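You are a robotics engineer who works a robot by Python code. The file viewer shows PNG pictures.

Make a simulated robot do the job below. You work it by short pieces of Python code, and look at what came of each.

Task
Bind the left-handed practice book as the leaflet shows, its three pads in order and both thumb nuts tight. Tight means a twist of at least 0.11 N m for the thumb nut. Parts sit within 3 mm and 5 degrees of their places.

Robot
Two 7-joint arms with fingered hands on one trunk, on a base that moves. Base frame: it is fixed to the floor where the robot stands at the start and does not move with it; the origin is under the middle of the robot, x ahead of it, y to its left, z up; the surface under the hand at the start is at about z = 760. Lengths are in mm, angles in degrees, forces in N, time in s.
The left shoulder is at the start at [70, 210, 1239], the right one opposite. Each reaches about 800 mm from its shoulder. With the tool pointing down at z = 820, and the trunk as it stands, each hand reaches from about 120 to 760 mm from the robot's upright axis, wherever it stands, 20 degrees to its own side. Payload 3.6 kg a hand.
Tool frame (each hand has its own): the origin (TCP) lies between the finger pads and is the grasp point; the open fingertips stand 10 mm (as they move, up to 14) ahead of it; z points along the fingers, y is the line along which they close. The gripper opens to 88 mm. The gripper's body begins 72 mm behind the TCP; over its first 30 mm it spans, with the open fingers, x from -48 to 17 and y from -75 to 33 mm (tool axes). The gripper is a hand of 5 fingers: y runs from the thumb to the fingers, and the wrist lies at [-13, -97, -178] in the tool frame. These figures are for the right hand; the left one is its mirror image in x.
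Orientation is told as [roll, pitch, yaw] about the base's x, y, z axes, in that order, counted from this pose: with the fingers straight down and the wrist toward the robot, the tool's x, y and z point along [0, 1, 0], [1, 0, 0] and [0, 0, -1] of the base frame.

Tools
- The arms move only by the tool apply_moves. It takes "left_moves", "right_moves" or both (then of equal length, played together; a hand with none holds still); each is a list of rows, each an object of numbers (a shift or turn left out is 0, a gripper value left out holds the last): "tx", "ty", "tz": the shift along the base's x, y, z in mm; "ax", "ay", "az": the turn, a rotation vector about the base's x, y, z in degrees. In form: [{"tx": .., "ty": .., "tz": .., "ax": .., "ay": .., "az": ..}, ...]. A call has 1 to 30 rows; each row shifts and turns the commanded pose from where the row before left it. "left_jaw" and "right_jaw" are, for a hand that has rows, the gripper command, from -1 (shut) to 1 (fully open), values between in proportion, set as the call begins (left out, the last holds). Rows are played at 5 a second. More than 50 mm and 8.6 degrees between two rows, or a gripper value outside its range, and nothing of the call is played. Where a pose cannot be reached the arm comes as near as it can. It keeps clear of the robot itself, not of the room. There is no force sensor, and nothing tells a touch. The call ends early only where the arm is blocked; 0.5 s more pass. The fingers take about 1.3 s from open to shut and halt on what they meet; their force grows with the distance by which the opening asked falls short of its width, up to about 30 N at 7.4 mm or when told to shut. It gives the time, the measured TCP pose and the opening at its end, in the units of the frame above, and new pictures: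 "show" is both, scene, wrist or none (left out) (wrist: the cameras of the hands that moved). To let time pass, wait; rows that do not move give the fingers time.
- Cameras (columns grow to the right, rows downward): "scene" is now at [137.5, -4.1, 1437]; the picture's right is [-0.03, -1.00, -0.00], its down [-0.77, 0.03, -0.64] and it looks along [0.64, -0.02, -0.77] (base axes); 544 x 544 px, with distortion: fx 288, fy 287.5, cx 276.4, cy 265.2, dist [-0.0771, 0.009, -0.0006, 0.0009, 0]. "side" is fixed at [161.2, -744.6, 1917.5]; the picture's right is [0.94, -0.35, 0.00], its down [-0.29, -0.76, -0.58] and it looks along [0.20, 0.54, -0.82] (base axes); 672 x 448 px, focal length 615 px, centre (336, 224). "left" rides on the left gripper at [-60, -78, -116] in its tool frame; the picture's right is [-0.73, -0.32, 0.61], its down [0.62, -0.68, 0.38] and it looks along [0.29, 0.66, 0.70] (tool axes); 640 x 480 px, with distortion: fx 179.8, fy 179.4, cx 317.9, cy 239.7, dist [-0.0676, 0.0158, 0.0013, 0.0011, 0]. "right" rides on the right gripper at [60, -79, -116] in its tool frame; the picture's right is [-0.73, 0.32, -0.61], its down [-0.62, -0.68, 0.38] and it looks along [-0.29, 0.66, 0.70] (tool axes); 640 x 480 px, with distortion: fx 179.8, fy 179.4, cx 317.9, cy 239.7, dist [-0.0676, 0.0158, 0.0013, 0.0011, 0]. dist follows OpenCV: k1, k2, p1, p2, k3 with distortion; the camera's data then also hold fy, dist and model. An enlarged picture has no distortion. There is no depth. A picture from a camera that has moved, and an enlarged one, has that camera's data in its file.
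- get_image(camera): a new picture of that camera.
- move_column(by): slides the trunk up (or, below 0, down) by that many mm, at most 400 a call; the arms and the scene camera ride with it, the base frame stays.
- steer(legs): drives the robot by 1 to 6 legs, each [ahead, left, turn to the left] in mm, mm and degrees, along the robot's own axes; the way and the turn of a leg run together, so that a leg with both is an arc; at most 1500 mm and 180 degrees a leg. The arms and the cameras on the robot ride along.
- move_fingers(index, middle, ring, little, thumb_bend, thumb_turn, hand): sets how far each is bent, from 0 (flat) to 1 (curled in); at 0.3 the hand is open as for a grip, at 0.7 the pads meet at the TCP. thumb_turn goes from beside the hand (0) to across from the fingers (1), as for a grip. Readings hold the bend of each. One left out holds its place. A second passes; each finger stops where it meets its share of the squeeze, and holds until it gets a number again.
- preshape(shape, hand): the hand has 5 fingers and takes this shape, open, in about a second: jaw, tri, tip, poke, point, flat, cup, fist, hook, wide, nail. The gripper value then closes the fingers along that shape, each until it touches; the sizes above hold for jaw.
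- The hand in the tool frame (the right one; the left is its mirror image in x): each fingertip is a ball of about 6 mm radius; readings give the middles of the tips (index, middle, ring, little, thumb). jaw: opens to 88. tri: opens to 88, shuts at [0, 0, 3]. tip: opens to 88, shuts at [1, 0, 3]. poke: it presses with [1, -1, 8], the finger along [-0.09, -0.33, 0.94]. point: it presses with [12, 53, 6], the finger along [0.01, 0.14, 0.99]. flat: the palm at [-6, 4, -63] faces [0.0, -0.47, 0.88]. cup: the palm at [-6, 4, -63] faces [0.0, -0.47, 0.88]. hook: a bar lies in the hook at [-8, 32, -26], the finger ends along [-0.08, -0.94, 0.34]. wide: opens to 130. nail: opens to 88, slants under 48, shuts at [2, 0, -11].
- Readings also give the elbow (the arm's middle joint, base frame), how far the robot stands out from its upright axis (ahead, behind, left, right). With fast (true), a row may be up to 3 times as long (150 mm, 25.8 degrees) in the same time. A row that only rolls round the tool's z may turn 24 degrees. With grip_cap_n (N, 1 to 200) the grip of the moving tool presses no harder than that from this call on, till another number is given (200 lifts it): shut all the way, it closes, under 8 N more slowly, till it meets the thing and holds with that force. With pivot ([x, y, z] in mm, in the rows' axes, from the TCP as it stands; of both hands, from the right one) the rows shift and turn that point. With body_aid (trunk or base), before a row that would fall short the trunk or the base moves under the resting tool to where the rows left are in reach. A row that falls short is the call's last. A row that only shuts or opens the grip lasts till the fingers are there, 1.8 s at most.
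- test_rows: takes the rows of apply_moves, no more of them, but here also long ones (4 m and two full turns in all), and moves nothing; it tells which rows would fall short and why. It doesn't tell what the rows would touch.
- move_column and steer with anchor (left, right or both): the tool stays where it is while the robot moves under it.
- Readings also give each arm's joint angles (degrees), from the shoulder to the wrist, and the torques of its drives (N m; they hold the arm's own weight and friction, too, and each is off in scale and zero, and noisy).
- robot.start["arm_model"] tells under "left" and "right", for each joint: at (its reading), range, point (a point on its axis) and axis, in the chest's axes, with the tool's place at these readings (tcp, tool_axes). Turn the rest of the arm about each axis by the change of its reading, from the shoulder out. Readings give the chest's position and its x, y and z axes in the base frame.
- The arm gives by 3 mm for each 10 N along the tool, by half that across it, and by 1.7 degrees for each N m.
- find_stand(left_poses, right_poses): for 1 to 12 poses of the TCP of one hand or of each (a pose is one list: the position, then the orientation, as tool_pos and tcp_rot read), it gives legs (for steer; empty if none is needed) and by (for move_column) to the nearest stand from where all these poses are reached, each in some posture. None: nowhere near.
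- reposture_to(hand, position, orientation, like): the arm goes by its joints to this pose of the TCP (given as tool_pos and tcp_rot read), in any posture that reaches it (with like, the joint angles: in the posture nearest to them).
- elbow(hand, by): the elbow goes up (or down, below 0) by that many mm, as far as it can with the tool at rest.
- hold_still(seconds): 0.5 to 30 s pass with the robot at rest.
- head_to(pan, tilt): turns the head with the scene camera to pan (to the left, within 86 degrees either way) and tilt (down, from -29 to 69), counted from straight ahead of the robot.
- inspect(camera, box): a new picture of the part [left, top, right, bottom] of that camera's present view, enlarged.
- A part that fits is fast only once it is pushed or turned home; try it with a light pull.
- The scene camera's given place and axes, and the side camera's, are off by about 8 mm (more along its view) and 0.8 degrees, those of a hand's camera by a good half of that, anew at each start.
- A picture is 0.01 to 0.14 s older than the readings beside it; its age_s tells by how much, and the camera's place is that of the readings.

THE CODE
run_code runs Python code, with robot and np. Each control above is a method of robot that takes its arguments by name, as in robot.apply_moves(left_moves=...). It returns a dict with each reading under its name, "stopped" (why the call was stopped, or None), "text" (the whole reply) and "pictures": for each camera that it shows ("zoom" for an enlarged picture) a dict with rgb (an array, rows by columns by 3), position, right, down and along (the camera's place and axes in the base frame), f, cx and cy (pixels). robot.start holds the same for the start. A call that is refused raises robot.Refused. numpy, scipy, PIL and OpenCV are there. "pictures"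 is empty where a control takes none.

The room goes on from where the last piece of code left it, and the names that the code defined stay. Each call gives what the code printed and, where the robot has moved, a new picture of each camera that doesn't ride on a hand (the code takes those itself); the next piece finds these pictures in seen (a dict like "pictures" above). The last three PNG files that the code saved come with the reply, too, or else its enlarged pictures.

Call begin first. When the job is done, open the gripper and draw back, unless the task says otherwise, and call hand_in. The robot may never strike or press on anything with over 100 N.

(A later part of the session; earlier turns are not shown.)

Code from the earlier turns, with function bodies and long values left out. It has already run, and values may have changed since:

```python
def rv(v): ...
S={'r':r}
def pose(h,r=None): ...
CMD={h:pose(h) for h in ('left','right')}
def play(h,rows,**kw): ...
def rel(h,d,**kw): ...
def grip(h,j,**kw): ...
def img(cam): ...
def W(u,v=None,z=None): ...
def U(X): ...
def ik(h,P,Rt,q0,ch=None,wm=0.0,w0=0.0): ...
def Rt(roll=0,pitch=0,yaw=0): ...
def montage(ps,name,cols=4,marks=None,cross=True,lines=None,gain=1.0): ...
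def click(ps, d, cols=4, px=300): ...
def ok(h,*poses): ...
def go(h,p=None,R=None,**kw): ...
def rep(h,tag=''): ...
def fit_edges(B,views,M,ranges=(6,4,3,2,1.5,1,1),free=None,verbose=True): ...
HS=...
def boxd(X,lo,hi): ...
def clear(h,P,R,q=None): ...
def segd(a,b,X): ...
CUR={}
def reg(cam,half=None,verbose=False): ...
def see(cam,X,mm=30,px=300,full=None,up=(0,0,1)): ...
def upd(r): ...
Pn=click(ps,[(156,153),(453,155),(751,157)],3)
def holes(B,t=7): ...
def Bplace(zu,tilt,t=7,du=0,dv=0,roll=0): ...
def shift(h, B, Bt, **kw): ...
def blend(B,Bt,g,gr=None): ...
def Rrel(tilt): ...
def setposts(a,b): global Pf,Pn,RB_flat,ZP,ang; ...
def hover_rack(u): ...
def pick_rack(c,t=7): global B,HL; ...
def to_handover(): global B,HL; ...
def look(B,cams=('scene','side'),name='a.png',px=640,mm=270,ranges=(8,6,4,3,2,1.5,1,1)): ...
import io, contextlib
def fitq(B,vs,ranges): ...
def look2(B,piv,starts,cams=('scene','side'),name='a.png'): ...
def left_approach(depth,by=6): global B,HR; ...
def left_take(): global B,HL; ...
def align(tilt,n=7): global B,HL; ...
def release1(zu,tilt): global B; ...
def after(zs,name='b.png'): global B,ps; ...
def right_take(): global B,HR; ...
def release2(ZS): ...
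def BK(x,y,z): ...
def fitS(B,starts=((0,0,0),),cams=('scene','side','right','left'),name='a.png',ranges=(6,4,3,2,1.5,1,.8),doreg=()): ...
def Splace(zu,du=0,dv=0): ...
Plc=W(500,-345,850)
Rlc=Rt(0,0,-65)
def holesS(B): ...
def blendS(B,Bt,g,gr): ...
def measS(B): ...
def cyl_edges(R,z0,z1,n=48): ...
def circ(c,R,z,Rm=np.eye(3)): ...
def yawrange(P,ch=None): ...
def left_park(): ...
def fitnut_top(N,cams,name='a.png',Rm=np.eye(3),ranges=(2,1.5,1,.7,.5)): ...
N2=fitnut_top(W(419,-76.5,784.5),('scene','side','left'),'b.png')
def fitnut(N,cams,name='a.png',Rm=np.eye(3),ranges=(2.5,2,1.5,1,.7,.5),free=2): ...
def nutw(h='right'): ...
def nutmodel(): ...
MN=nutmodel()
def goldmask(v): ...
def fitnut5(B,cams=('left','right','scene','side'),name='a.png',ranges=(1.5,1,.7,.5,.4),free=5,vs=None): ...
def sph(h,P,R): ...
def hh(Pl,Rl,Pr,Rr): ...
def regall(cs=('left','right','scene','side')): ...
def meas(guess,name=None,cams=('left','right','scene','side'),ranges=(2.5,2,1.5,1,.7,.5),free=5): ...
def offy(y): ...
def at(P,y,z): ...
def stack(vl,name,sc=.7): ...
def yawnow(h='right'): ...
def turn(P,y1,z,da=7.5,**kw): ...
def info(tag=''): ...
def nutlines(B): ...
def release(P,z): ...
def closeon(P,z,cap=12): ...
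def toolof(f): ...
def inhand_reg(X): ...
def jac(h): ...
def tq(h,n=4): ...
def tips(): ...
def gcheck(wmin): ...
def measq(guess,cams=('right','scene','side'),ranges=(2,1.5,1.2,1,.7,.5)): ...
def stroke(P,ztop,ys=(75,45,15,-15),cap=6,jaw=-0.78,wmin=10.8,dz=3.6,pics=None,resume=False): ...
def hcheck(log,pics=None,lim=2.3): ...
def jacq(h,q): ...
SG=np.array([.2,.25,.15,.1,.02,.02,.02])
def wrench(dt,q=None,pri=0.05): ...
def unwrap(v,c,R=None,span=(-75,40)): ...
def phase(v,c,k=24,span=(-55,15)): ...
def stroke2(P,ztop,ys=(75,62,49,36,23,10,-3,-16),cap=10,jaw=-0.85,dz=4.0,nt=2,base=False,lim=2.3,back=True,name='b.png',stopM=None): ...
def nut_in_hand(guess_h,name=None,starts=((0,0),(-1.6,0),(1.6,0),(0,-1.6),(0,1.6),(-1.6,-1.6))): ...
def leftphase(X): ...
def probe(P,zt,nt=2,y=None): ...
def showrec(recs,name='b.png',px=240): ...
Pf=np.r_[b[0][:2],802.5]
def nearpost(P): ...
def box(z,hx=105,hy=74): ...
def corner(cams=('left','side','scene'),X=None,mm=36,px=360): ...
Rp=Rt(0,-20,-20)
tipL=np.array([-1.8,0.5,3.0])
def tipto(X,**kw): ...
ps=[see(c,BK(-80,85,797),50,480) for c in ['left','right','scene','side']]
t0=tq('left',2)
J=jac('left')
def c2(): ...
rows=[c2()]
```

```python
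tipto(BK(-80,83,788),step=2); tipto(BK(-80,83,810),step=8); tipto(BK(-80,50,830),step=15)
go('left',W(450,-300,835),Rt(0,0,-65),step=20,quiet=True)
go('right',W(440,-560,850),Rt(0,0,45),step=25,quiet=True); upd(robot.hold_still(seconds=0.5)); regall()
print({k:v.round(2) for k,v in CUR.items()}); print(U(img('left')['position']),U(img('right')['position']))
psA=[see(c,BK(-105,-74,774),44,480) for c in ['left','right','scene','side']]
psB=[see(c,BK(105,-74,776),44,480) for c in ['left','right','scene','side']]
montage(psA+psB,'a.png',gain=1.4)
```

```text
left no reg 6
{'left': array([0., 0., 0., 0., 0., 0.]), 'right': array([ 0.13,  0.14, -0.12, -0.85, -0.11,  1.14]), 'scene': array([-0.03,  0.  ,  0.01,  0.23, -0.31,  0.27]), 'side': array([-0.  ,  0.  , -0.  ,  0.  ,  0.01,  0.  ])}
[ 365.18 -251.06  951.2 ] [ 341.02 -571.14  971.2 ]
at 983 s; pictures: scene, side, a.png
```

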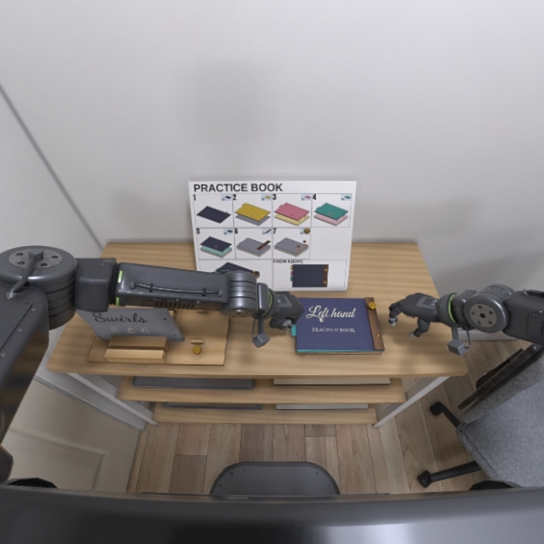

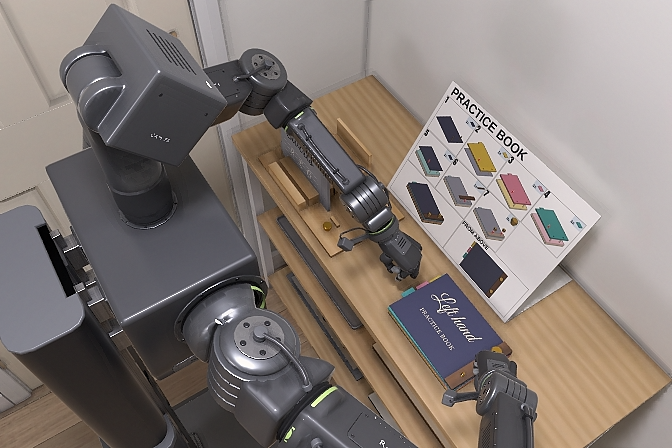

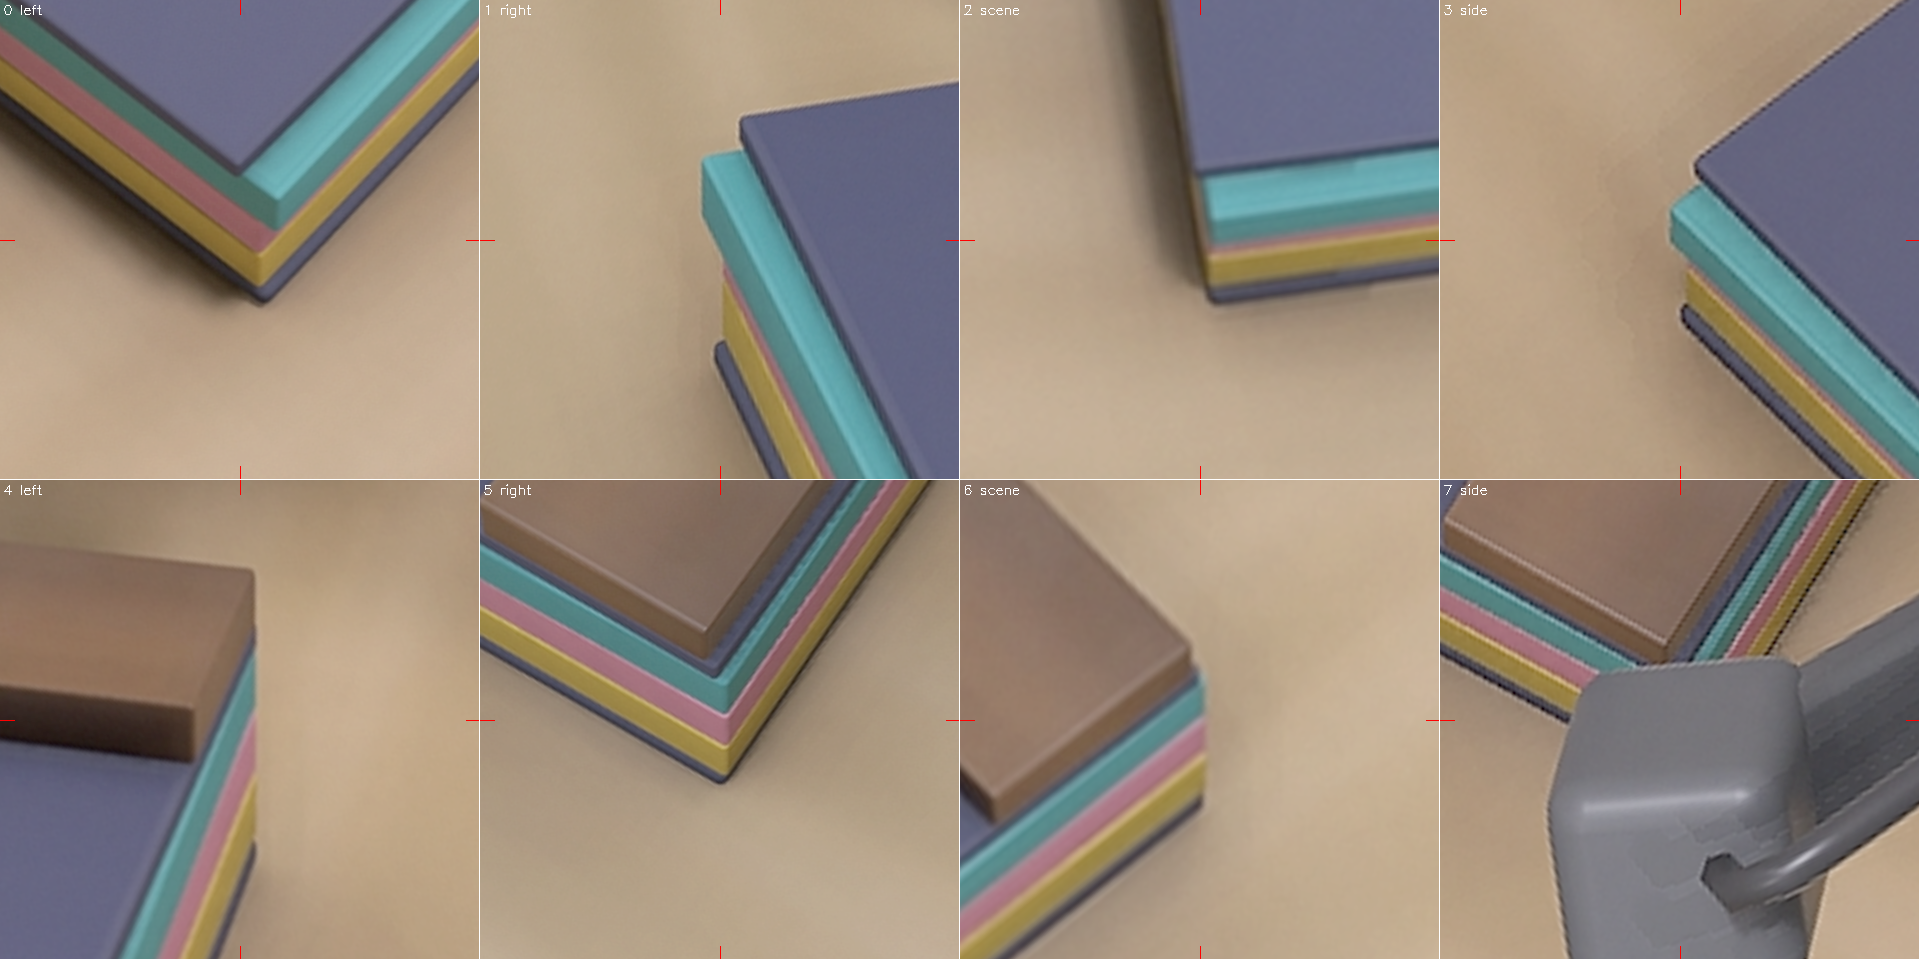

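```python
left_park()
# measure the real outline of the right hand's fingers
regall(('scene','side'))
p,R=pose('right'); sp=[(p+R@np.array(c,float),r) for c,r in HS]
def ring(v,X,r):
    t=np.linspace(0,2*np.pi,33); return X+r*(np.cos(t)[:,None]*v['right']+np.sin(t)[:,None]*v['down'])
for c,nm in (('scene','a.png'),('side','b.png')):
    v=see(c,p+R@[0,10,-35],130,700); montage([v],nm,lines=[ring(v,X,r) for X,r in sp[2:] if r<30],gain=1.4)
def clear2(P,R,op=21):
    out=[]
    S2=HS+[((7,op,3),6),((-7,op,3),6),((0,-op,2),6),((7,op+8,-10),7),((-7,op+8,-10),7),((7,38,-27),8),((0,-op-7,-10),8),((2,33,-50),9),((-10,33,-50),9),((-23,30,-55),9)]
    for i,(c,r) in enumerate(S2):
        X=U(P+R@np.array(c,float))
        out.append((round(boxd(X,[442,-40,760],[452,184,920])-r,1),'pad',c)); out.append((round(boxd(X,[439,-89,760],[447,-58,779])-r,1),'blk',c))
    return sorted(out)[:3]
for yw in (70,75,80,90,100):
    for tl in (0,-6,-10):
        Rm_=Rt(0,0,yw); Rm_=rv(Rm_[:,0]*tl)@Rm_; print(yw,tl,U(Rm_[:,2]).round(2),clear2(np.r_[N2[:2],783.6],Rm_))
```

```text
70 0 [ 0.  0. -1.] [(np.float64(-1.9), 'pad', (-9, 38, -27)), (np.float64(1.6), 'blk', (-7, 21, 3)), (np.float64(2.1), 'pad', (-10, 33, -50))]
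70 -6 [ 0.04  0.1  -0.99] [(np.float64(1.2), 'pad', (-9, 38, -27)), (np.float64(2.3), 'blk', (-7, 21, 3)), (np.float64(7.5), 'pad', (-10, 33, -50))]
70 -10 [ 0.06  0.16 -0.98] [(np.float64(3.1), 'blk', (-7, 21, 3)), (np.float64(3.4), 'pad', (-9, 38, -27)), (np.float64(10.5), 'pad', (-7, 29, -10))]
75 0 [ 0.  0. -1.] [(np.float64(-1.2), 'pad', (-9, 38, -27)), (np.float64(1.7), 'pad', (-10, 33, -50)), (np.float64(3.2), 'blk', (-7, 21, 3))]
75 -6 [ 0.03  0.1  -0.99] [(np.float64(1.3), 'pad', (-9, 38, -27)), (np.float64(3.7), 'blk', (-7, 21, 3)), (np.float64(6.4), 'pad', (-23, 34, -30))]
75 -10 [ 0.04  0.17 -0.98] [(np.float64(3.3), 'pad', (-9, 38, -27)), (np.float64(4.4), 'blk', (-7, 21, 3)), (np.float64(8.8), 'pad', (-23, 34, -30))]
80 0 [ 0.  0. -1.] [(np.float64(0.6), 'pad', (-23, 34, -30)), (np.float64(1.0), 'pad', (-9, 38, -27)), (np.float64(2.3), 'pad', (-10, 33, -50))]
80 -6 [ 0.02  0.1  -0.99] [(np.float64(2.7), 'pad', (-9, 38, -27)), (np.float64(3.9), 'pad', (-23, 34, -30)), (np.float64(5.3), 'blk', (-7, 21, 3))]
80 -10 [ 0.03  0.17 -0.98] [(np.float64(4.2), 'pad', (-9, 38, -27)), (np.float64(5.9), 'blk', (-7, 21, 3)), (np.float64(6.3), 'pad', (-23, 34, -30))]
90 0 [ 0.  0. -1.] [(np.float64(-3.7), 'pad', (-23, 34, -30)), (np.float64(-0.8), 'pad', (-23, 30, -55)), (np.float64(2.3), 'pad', (-36, 28, -38))]
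90 -6 [ 0.    0.1  -0.99] [(np.float64(-0.5), 'pad', (-23, 34, -30)), (np.float64(5.1), 'pad', (-23, 30, -55)), (np.float64(6.4), 'pad', (-36, 28, -38))]
90 -10 [ 0.    0.17 -0.98] [(np.float64(1.9), 'pad', (-23, 34, -30)), (np.float64(8.1), 'pad', (-9, 38, -27)), (np.float64(9.2), 'blk', (-7, 21, 3))]
100 0 [ 0.  0. -1.] [(np.float64(-3.7), 'pad', (-36, 28, -38)), (np.float64(-1.8), 'pad', (-36, 22, -72)), (np.float64(-0.8), 'pad', (-23, 30, -55))]
100 -6 [-0.02  0.1  -0.99] [(np.float64(-0.1), 'pad', (-23, 34, -30)), (np.float64(0.4), 'pad', (-36, 28, -38)), (np.float64(2.9), 'pad', (-23, 30, -55))]
100 -10 [-0.03  0.17 -0.98] [(np.float64(1.0), 'pad', (-23, 34, -30)), (np.float64(3.2), 'pad', (-36, 28, -38)), (np.float64(6.3), 'pad', (-23, 30, -55))]
at 987 s; pictures: scene, side, a.png, b.png
```

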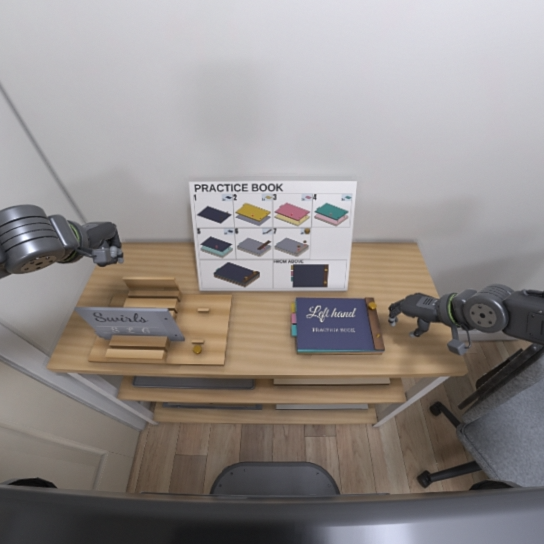

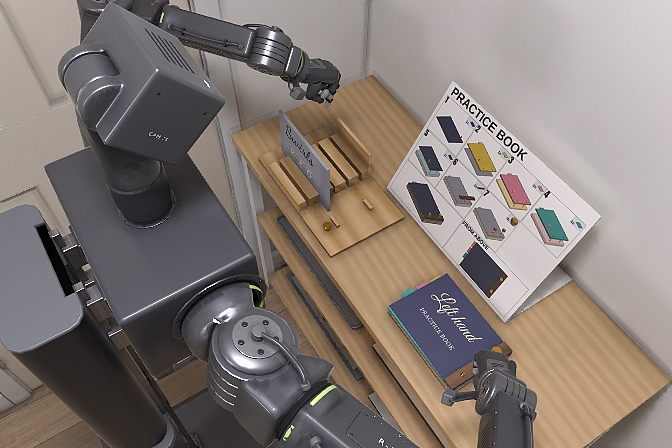

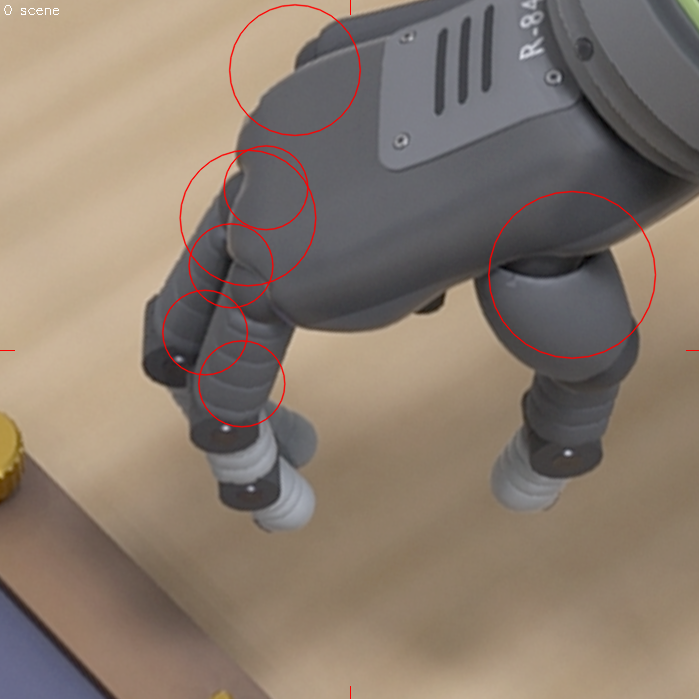

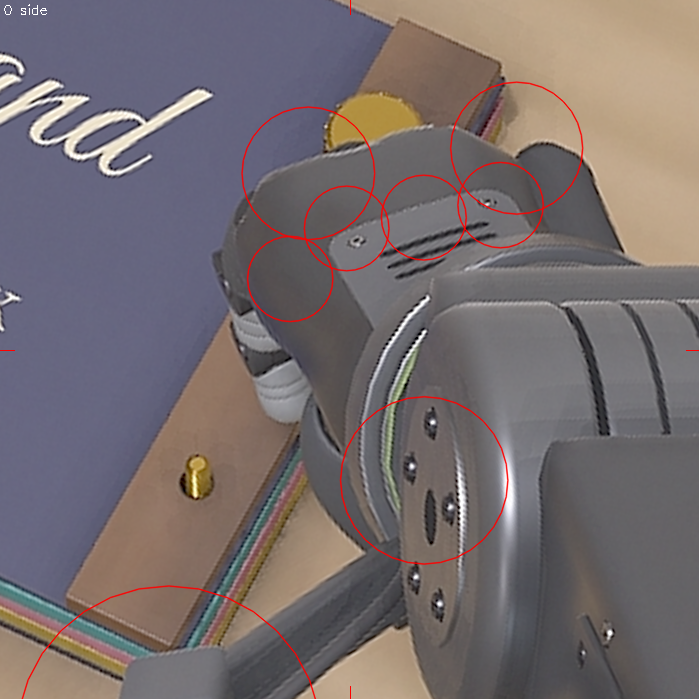

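```python
Rn2=Rt(0,0,90); Rn2=rv(Rn2[:,0]*-6)@Rn2
go('right',W(440,-400,880),Rt(0,0,60),step=35,quiet=True)
go('right',W(420,-200,860),Rt(0,0,80),step=35,quiet=True)
go('right',np.r_[N2[:2],815]+W(0,-22,0),Rn2,step=25,quiet=True); upd(robot.hold_still(seconds=0.5)); rep('right')
ok('right',(np.r_[N2[:2],783],Rn2))
regall(('right','scene','side'))
montage([see(c,N2+W(10,10,40),170,480) for c in ['left','right','scene','side']],'a.png',gain=1.3)
b,q,vs=measq(N2,cams=('right','side')); print(U(b[0]),q,U(N2))
```

```text
meas [415.49 -97.44 817.7 ] cmd [ 417.79 -100.12  815.  ] d [-2.3   2.68  2.7 ] rot [-0.1  -0.1   0.09] q [65.7, 5.1, -106.3, 77.1, 84.5, -26.2, -21.9] 993.1
right no reg 0
right no reg 0
[418.69 -77.42 784.53] 271.26 [417.79 -78.12 786.11]
at 993 s; pictures: scene, side, a.png
```

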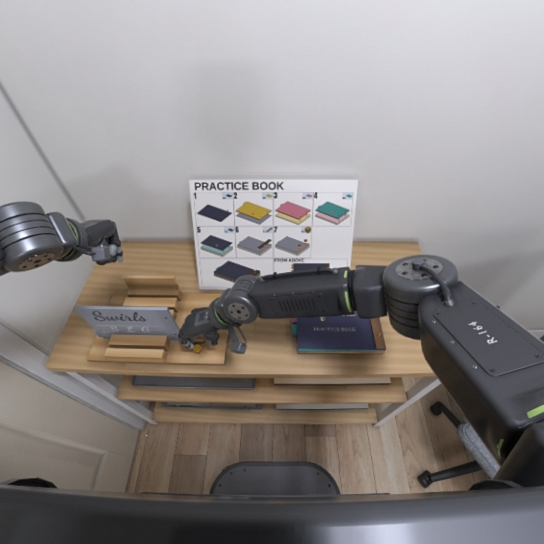

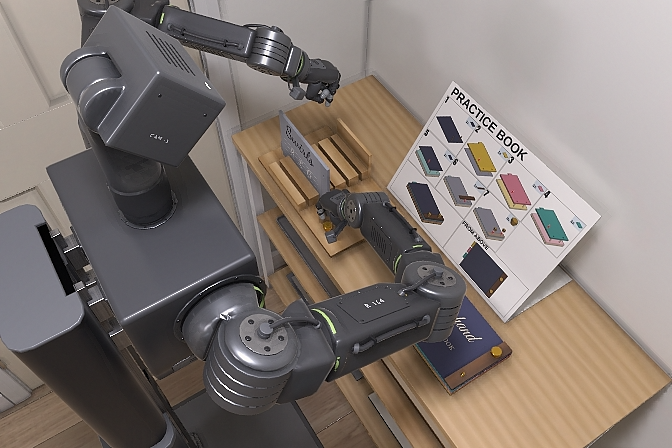

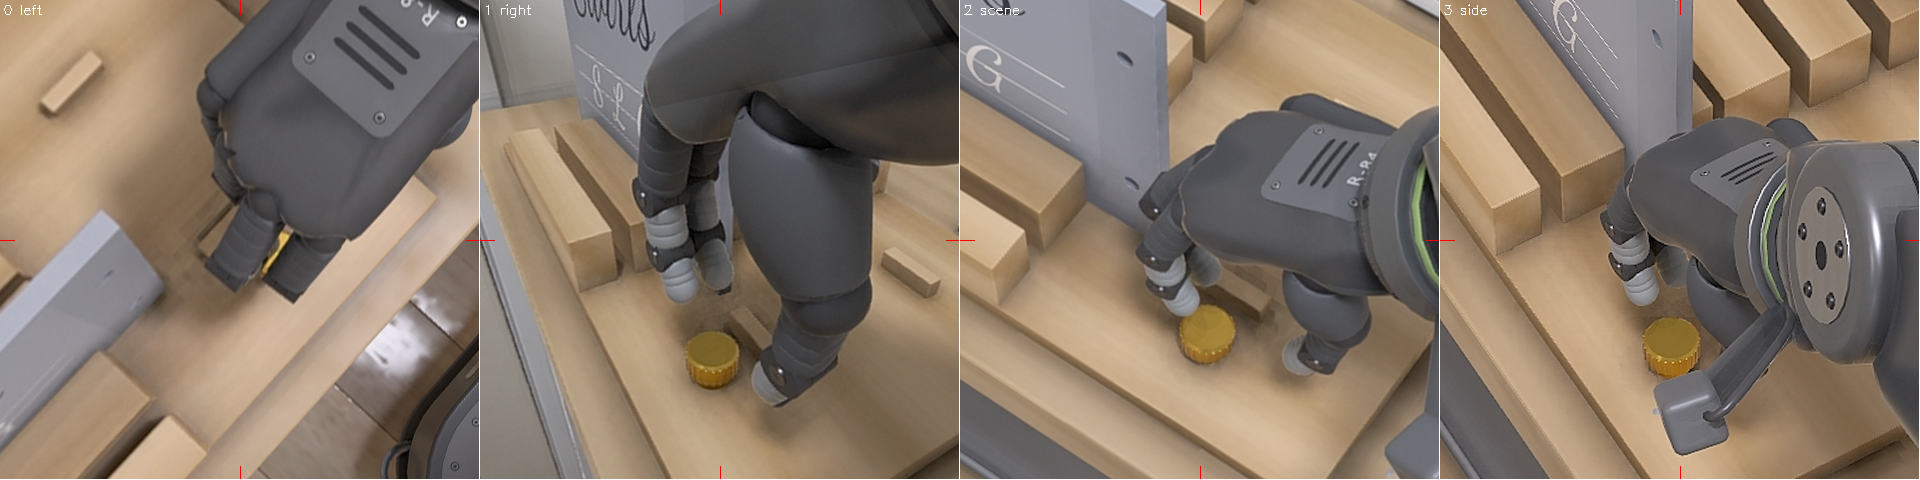

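```python
Rn2=Rt(0,0,90); Rn2=rv(Rn2[:,0]*-2.5)@Rn2
go('right',np.r_[N2[:2],797]+W(1,-2,0),Rn2,step=8,quiet=True); upd(robot.hold_still(seconds=0.7)); rep('right')
regall(('scene','side'))
montage([see(c,N2+W(10,15,30),130,480) for c in ['left','right','scene','side']],'a.png',gain=1.3)
h,q,v,bb=nut_in_hand(np.array([0,0,pose('right')[0][2]-785.5]),name='b.png'); print(h,q)
b,q,vs=measq(N2,cams=('right','scene')); print(U(b[0]),q,inhand_reg(b[0]))
```

```text
meas [416.84 -75.97 801.  ] cmd [418.79 -80.12 797.  ] d [-1.95  4.15  4.  ] rot [-0.2   0.3   0.11] q [64.0, -1.3, -106.6, 68.6, 85.8, -29.2, -23.3] 995.1
[-2.31 -0.18 15.49] 100.97999999999999
right no reg 0
[418.43 -77.84 784.99] 244.64000000000001 [-1.35  1.55 15.14]
at 995 s; pictures: scene, side, a.png, b.png
```

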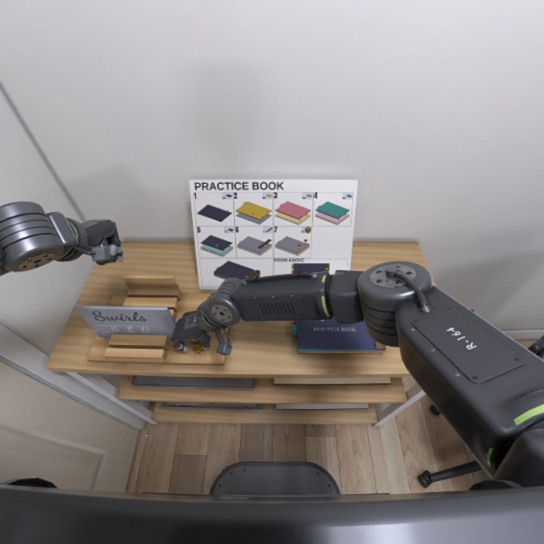

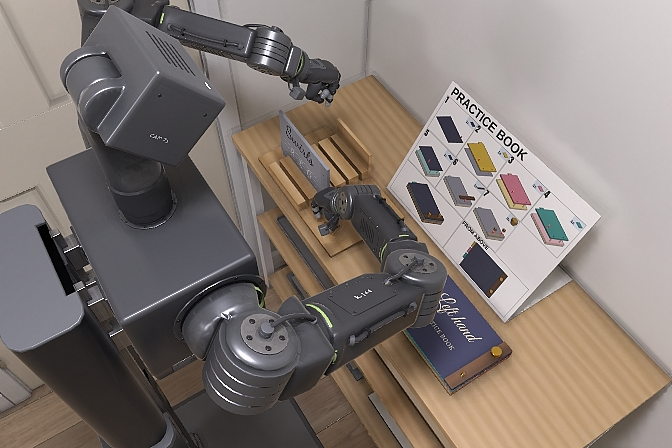

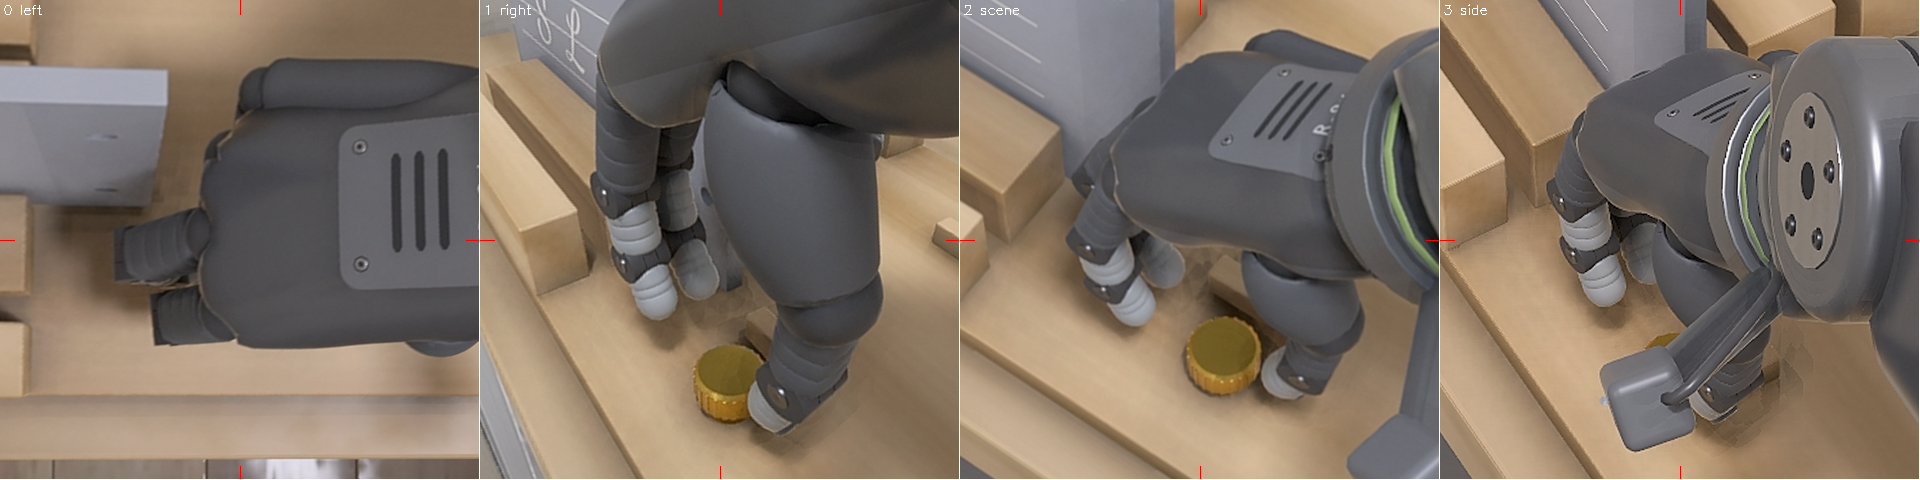

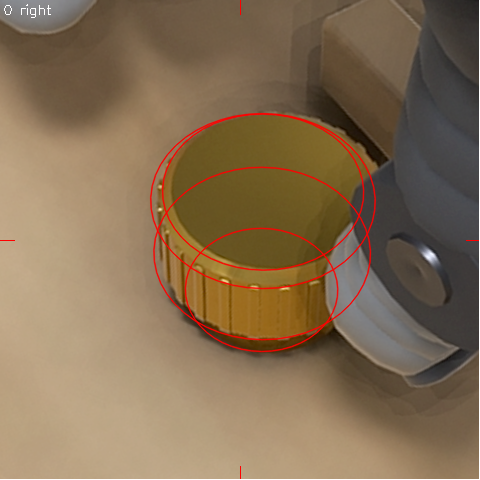

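```python
def hand3(guess_world,cams=('right','scene'),name=None):
    # nut in the tool frame; uses the wrist camera's ray and size, helped by the scene camera
    out=[]
    CUR.pop('right',None); reg('scene'); vs=[see(c,guess_world-[0,0,6],44,480) for c in cams]; res=[]
    for v in vs:
        o=[]
        for s0 in [(0,0),(1.8,0),(-1.8,0),(0,1.8),(0,-1.8),(3.4,0),(-3.4,0),(1.8,1.8),(-1.8,1.8),(1.8,-1.8),(-1.8,-1.8)]:
            s=io.StringIO()
            with contextlib.redirect_stdout(s): bb=fit_edges((guess_world+v['right']*s0[0]+v['down']*s0[1],np.eye(3)),[v],MN,ranges=(1.2,1,.7,.5,.4),free=[np.r_[v['right'],0,0,0],np.r_[v['down'],0,0,0]])
            x=s.getvalue().split(); o.append((int(x[2])*float(x[4])*(1-float(x[6])),bb))
        res.append(max(o,key=lambda a:a[0]))
    return vs,res
rel('right',Rn2@[-2.6,-0.8,9.5],step=4,quiet=True); upd(robot.hold_still(seconds=0.7)); rep('right')
h,q,v,bb=nut_in_hand(np.array([0,0.3,5.5]),name='b.png'); print(h,q)
reg('scene'); montage([see('scene',N2+[0,0,0],70,600),see('side',N2+[0,0,0],70,600)],'a.png',gain=1.3,marks=[pose('right')[0]+pose('right')[1]@t for t in tips()])
```

```text
meas [420.03 -76.32 790.6 ] cmd [421.39 -80.5  787.47] d [-1.36  4.19  3.13] rot [-0.2   0.3   0.11] q [61.8, -1.5, -104.3, 66.5, 85.4, -30.5, -26.2] 996.9
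[-0.16  0.24  5.5 ] 119.9128
at 997 s; pictures: scene, side, b.png, a.png
```

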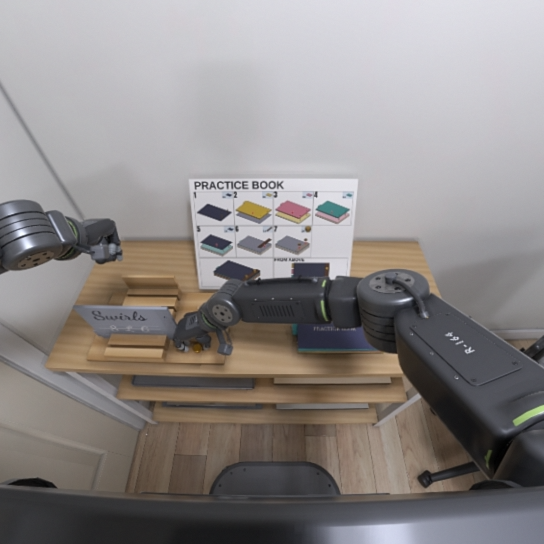

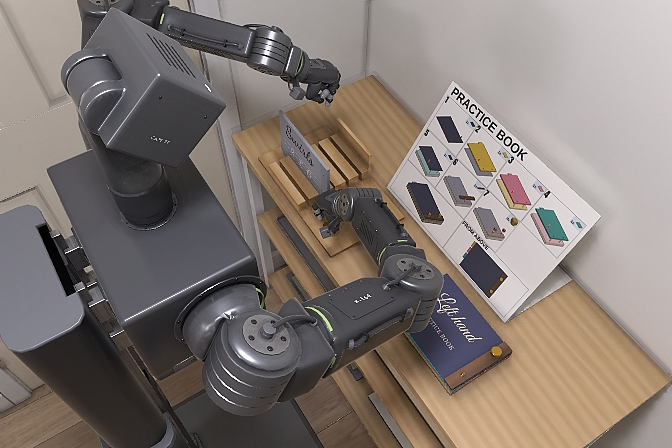

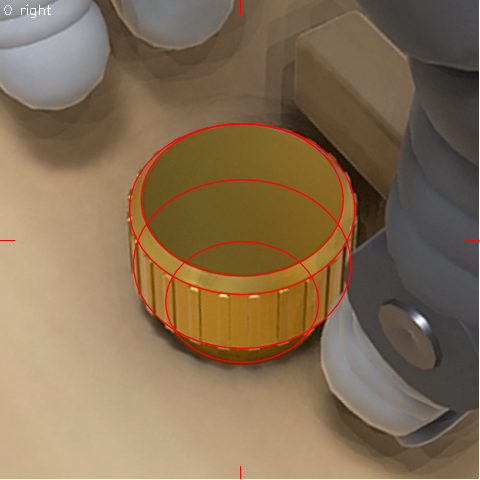

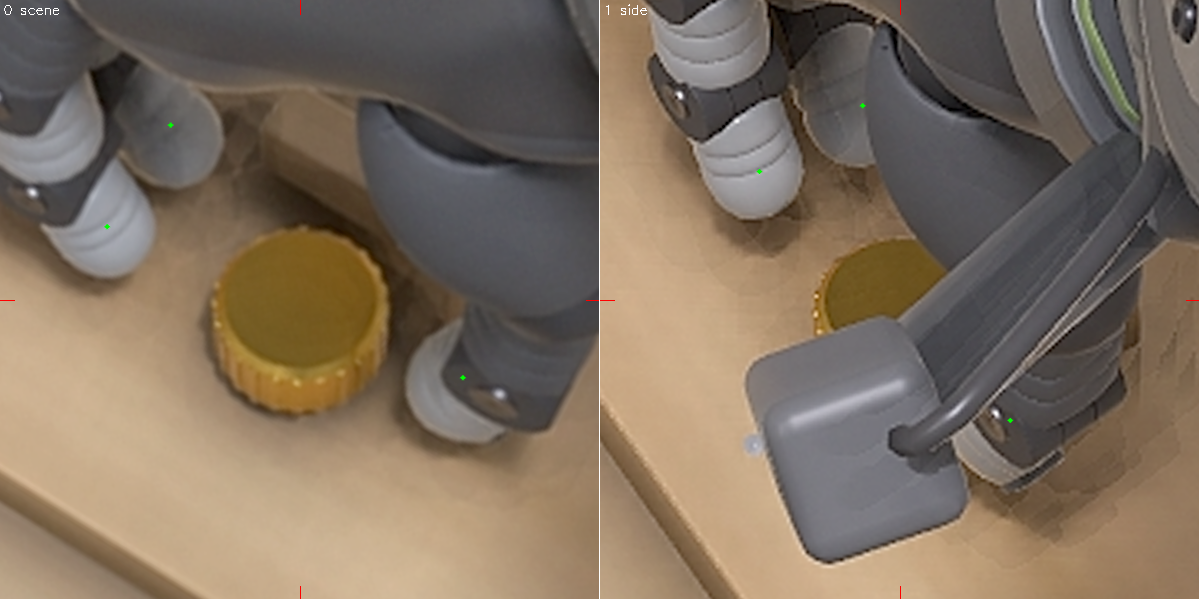

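```python
rel('right',Rn2@[0.2,-0.6,5.6],step=3,quiet=True); upd(robot.hold_still(seconds=0.7)); rep('right')
h,q,v0,bb=nut_in_hand(np.array([0,0.3,-1.5])); print(h,q)
if abs(h[0])<1.3 and abs(h[1]-0.5)<1.8:
    grip('right',-0.85,grip_cap_n=10); upd(robot.hold_still(seconds=0.7)); print(tips())
h,q,v1,bb=nut_in_hand(np.array([0,0.3,-1.5])); print(h,q)
reg('scene'); montage([v0,v1,see('scene',N2-[0,0,6],44,480)],'a.png',gain=1.3)
```

```text
meas [418.57 -78.47 786.5 ] cmd [421.19 -80.86 781.85] d [-2.62  2.39  4.65] rot [-0.3   0.2   0.11] q [60.0, -1.3, -102.6, 65.7, 84.2, -31.2, -27.5] 999.4
[ 0.75  0.55 -1.49] 119.21000000000001
right width 15.2 bend [0.63, 0.64, 0.99, 1.0, 0.63, 1.0] tips [[7.1, 12.2, 3.9], [-8.1, 13.0, 2.8], [-20.8, -6.0, -50.7], [-30.4, -7.0, -55.7], [0.5, -13.0, 2.1]]
(array([ 7. , 13.1,  2.8]), array([-8.3, 12.7,  3.6]), array([  0.5, -13. ,   2.1]))
[-0.19  1.72 -1.51] 92.3468
at 1001 s; pictures: scene, side, a.png
```

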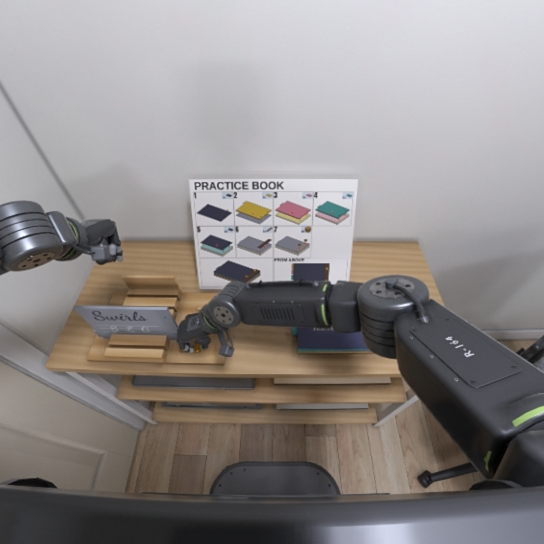

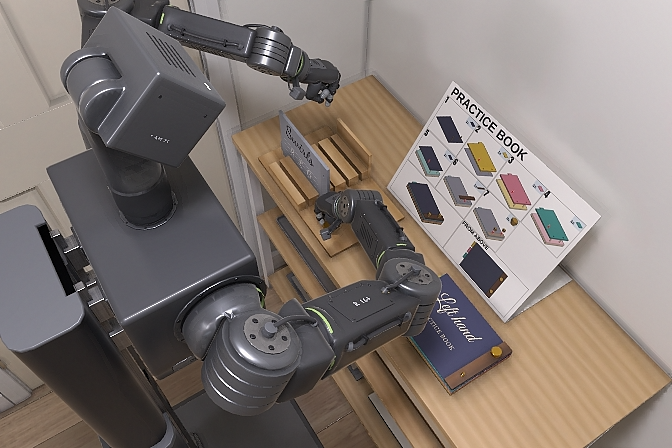

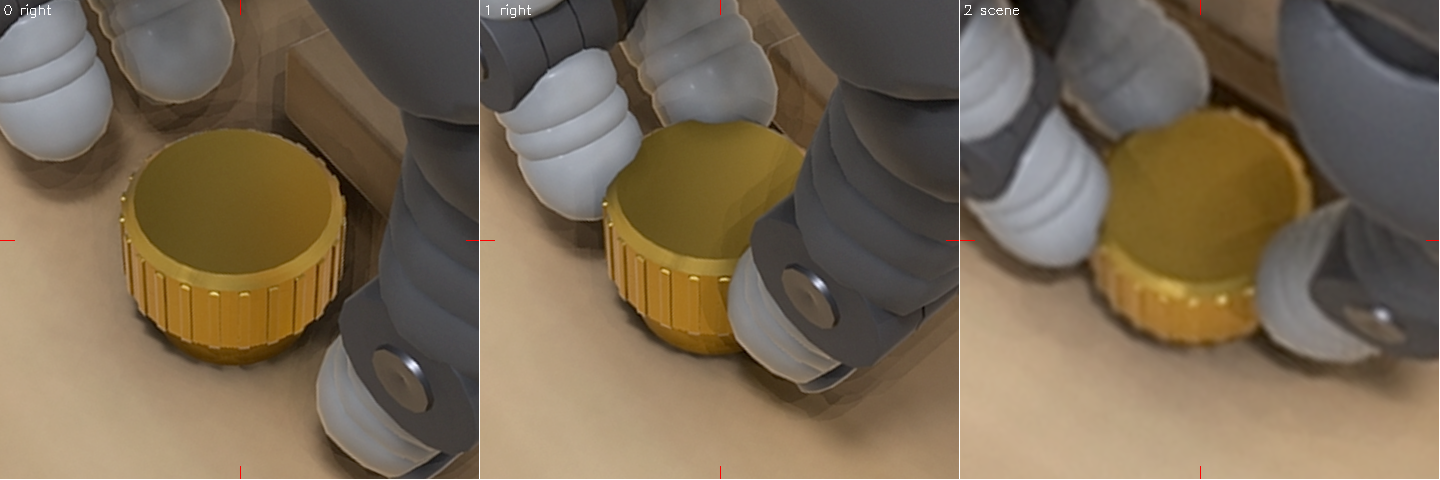

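```python
play('right',[dict(tx=0)]*3,right_jaw=-0.3)
rel('right',Rn2@[0.0,0.2,2.2],step=1.1,quiet=True); upd(robot.hold_still(seconds=0.7)); rep('right')
h,q,v0,bb=nut_in_hand(np.array([0,0.3,-1.9])); print(h,q)
if abs(h[0])<1.3 and abs(h[1]-0.5)<1.8:
    grip('right',-0.85,grip_cap_n=10); upd(robot.hold_still(seconds=0.7)); print(tips())
h,q,v1,bb=nut_in_hand(np.array([0,0.3,-1.9])); print(h,q)
reg('scene'); montage([v0,v1,see('scene',N2-[0,0,6],44,480)],'a.png',gain=1.3)
```

```text
meas [418.26 -78.   784.6 ] cmd [421.19 -80.56 779.66] d [-2.93  2.57  4.94] rot [-0.3   0.2   0.11] q [59.6, -1.6, -102.5, 65.0, 84.4, -31.2, -28.2] 1004.8
[-0.69  2.07 -1.9 ] 120.89999999999999
right width 17.0 bend [0.64, 0.64, 0.98, 1.0, 0.62, 1.0] tips [[6.8, 12.4, 3.5], [-6.7, 12.5, 3.5], [-21.4, -6.1, -51.2], [-30.1, -6.6, -55.9], [1.0, -12.8, 2.4]]
(array([ 6.8, 12.4,  3.5]), array([-6.7, 12.5,  3.5]), array([  1. , -12.8,   2.4]))
[-0.01  0.51 -1.89] 87.6148
at 1007 s; pictures: scene, side, a.png
```

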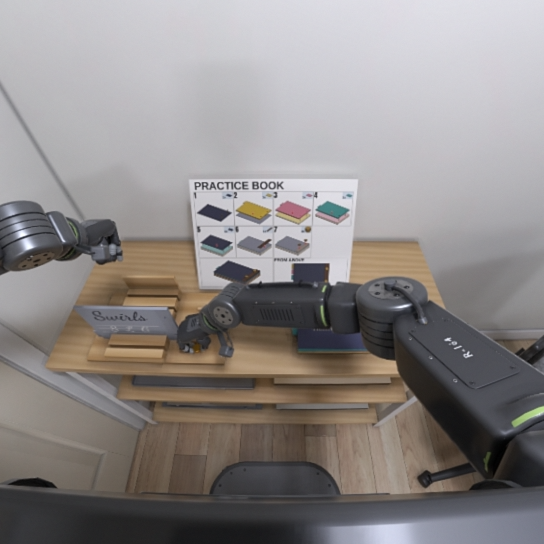

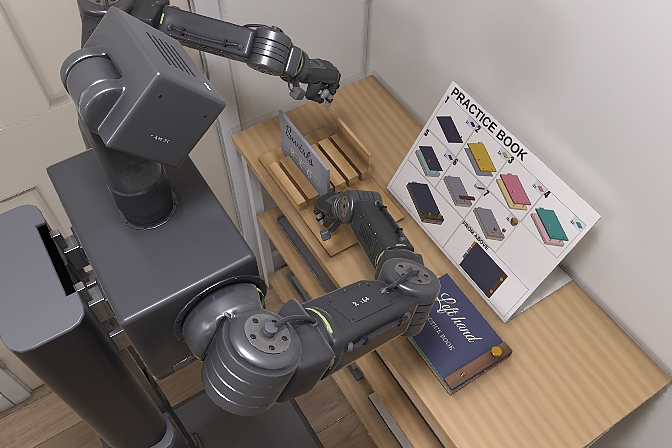

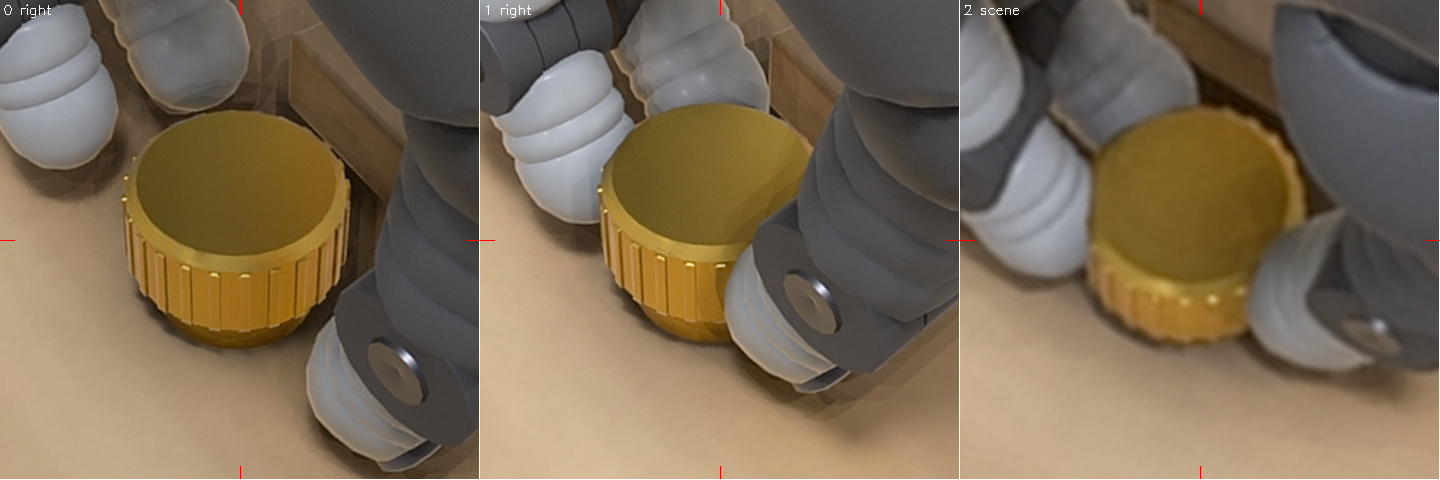

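```python
rel('right',[0,0,10],step=3,quiet=True); w1=S['r']['right_grip_width']
rel('right',W(0,-20,22),step=8,quiet=True); upd(robot.hold_still(seconds=0.5))
h,q,v1,bb=nut_in_hand(np.array([0,1.5,-2.5])); print(w1,S['r']['right_grip_width'],h,q)
assert S['r']['right_grip_width']>10
go('right',W(425,-220,850),Rt(0,0,80),step=25,quiet=True)
go('right',W(445,-400,850),Rt(0,0,65),step=30,quiet=True)
go('right',np.r_[Pn[:2],835],Rt(0,0,65),step=25,quiet=True)
go('left',W(480,-260,960),Rt(0,0,-45),step=45,astep=8,quiet=True); go('left',Plc,Rlc,step=30,quiet=True); upd(robot.hold_still(seconds=0.5)); rep('right')
regall(); NH=np.array([0,1,-2.])
vs=[see(c,nutw()-[0,0,6],40,480) for c in ['left','right','scene','side']]
ps=[see(c,Pn-[0,0,3],24,480) for c in ['left','right','scene','side']]
montage(vs+ps,'a.png',gain=1.3)
```

```text
16.9 16.9 [-0.62  2.49 -2.46] 102.81920000000001
 meas [ 444.43 -514.98  839.8 ] cmd [ 446.99 -515.83  835.  ] d [-2.57  0.85  4.8 ] rot [-0.22 -0.01  0.1 ] q [66.3, 67.6, -101.3, 101.8, 103.3, -29.3, -48.1] 1020.1
at 1020 s; pictures: scene, side, a.png
```

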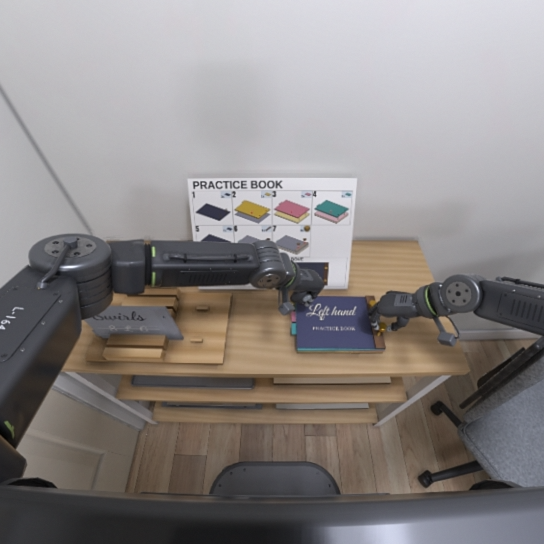

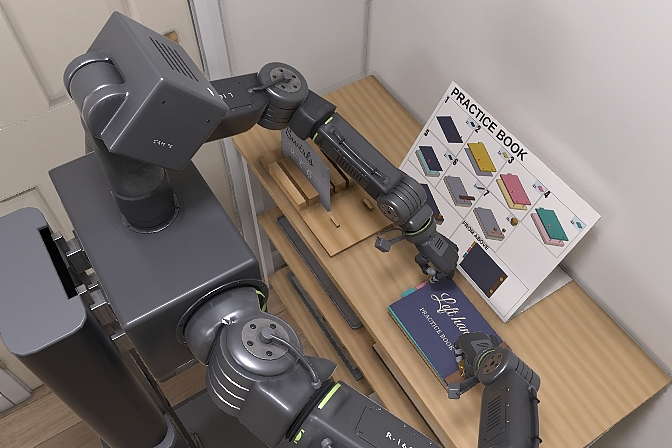

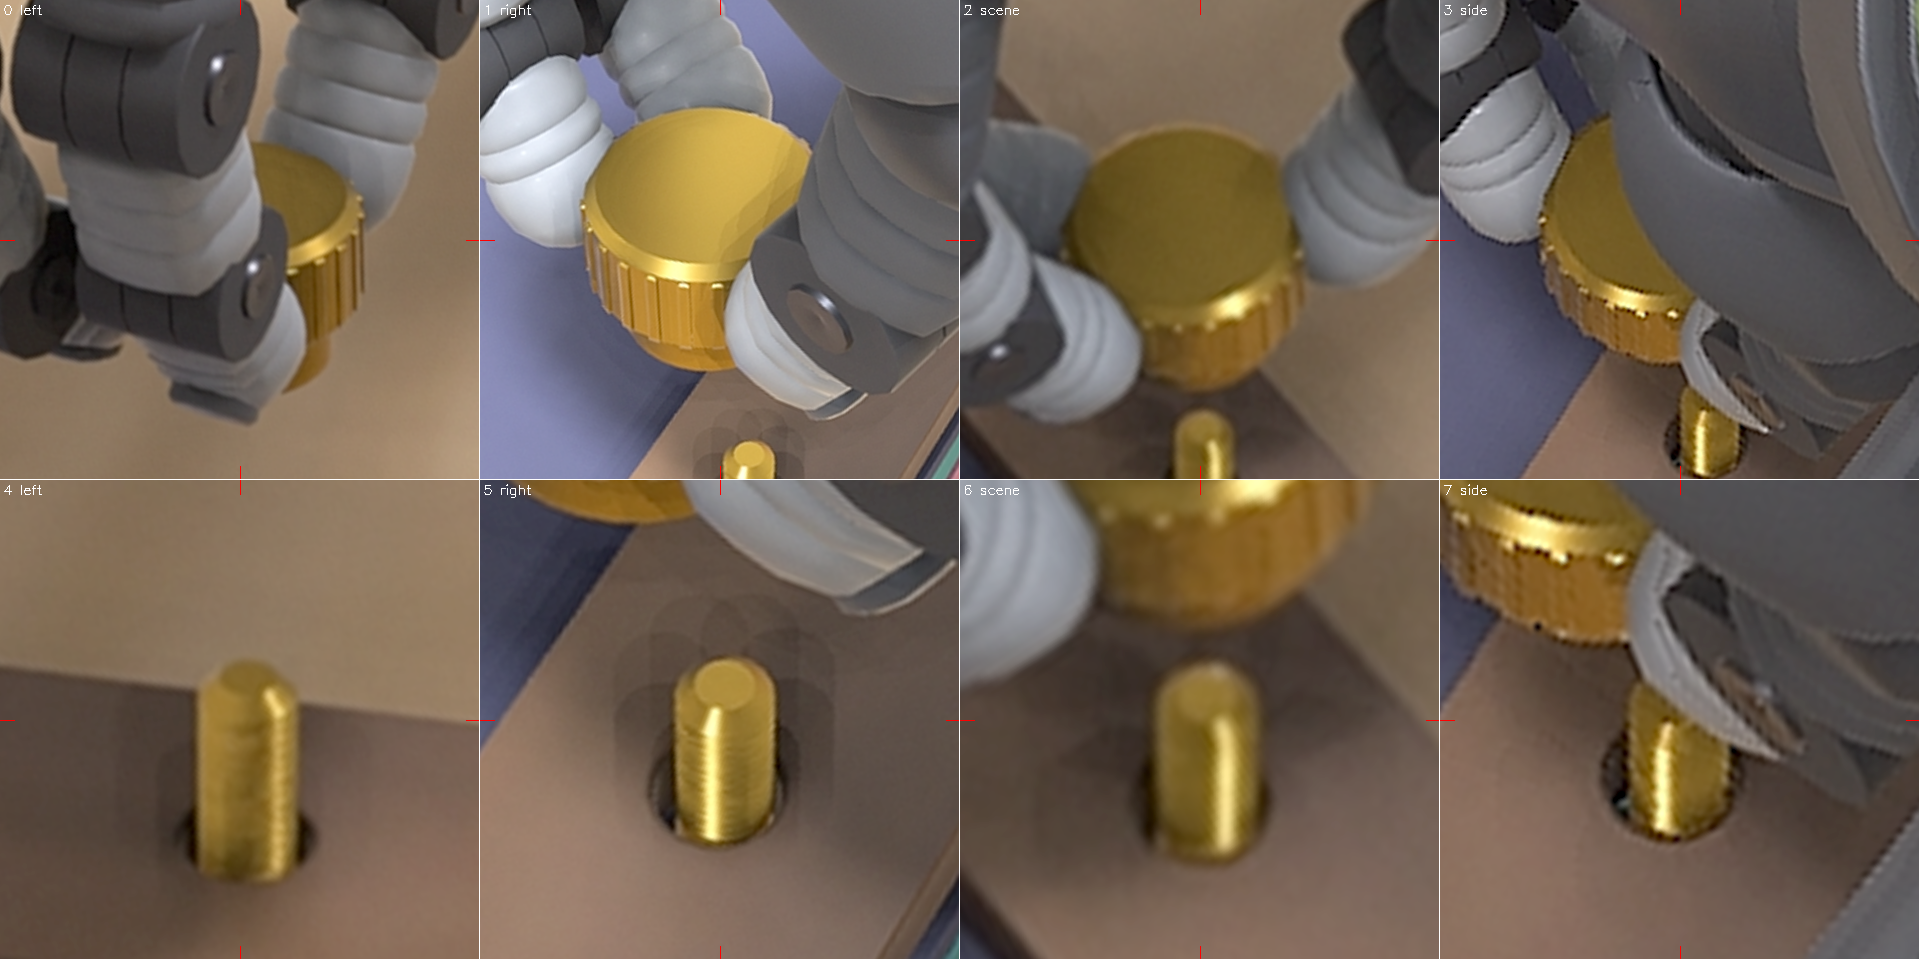

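```python
Xn=click(ps,[(247,201),(725,203),(1205,213)],4,480); setposts(Xn,Pf)
X=click(vs,[(705,187),(1186,213)],4,480)
Bn=fitnut5((X,np.eye(3)),vs=vs,name=None); print('top-cmd',U(Bn[0]-CMD['right'][0]))
d0=Bn[0]-CMD['right'][0]
go('right',np.r_[Pn[:2],820]-d0*[1,1,0],Rt(0,0,40),step=8,quiet=True); upd(robot.hold_still(seconds=0.7)); rep('right')
b,lean,vs=meas(CMD['right'][0]+d0,'a.png',cams=('left','right','scene')); print('top-post',U(b[0]-Pn),'lean',lean,'top-cmd',U(b[0]-CMD['right'][0]),inhand_reg(b[0]))
```

```text
[ 446.91 -515.91  802.16] err [0.36 0.48 0.16]
ang -0.6577721240674709 ZP 802.3291803504062 d 80.52981926385623
[ 444.88 -512.57  841.42] err [0.11 0.11]
nut top [ 444.91 -512.28  841.24] bottom [ 445.03 -512.56  827.25] axis lean (u,v) deg [-0.5  1.1] [-0.5  1.1]
top-cmd [-2.09  3.56  6.24]
 meas [ 445.77 -517.4   824.7 ] cmd [ 449.   -519.46  820.  ] d [-3.23  2.06  4.7 ] rot [0.08 0.06 0.2 ] q [60.7, 68.8, -100.3, 107.7, 54.5, -22.1, 15.8] 1023.0
top-post [ 0.18  0.59 23.95] lean [0.6 2.1] top-cmd [-1.91  4.14  6.11] [-0.41  2.97 -1.57]
at 1023 s; pictures: scene, side, a.png
```

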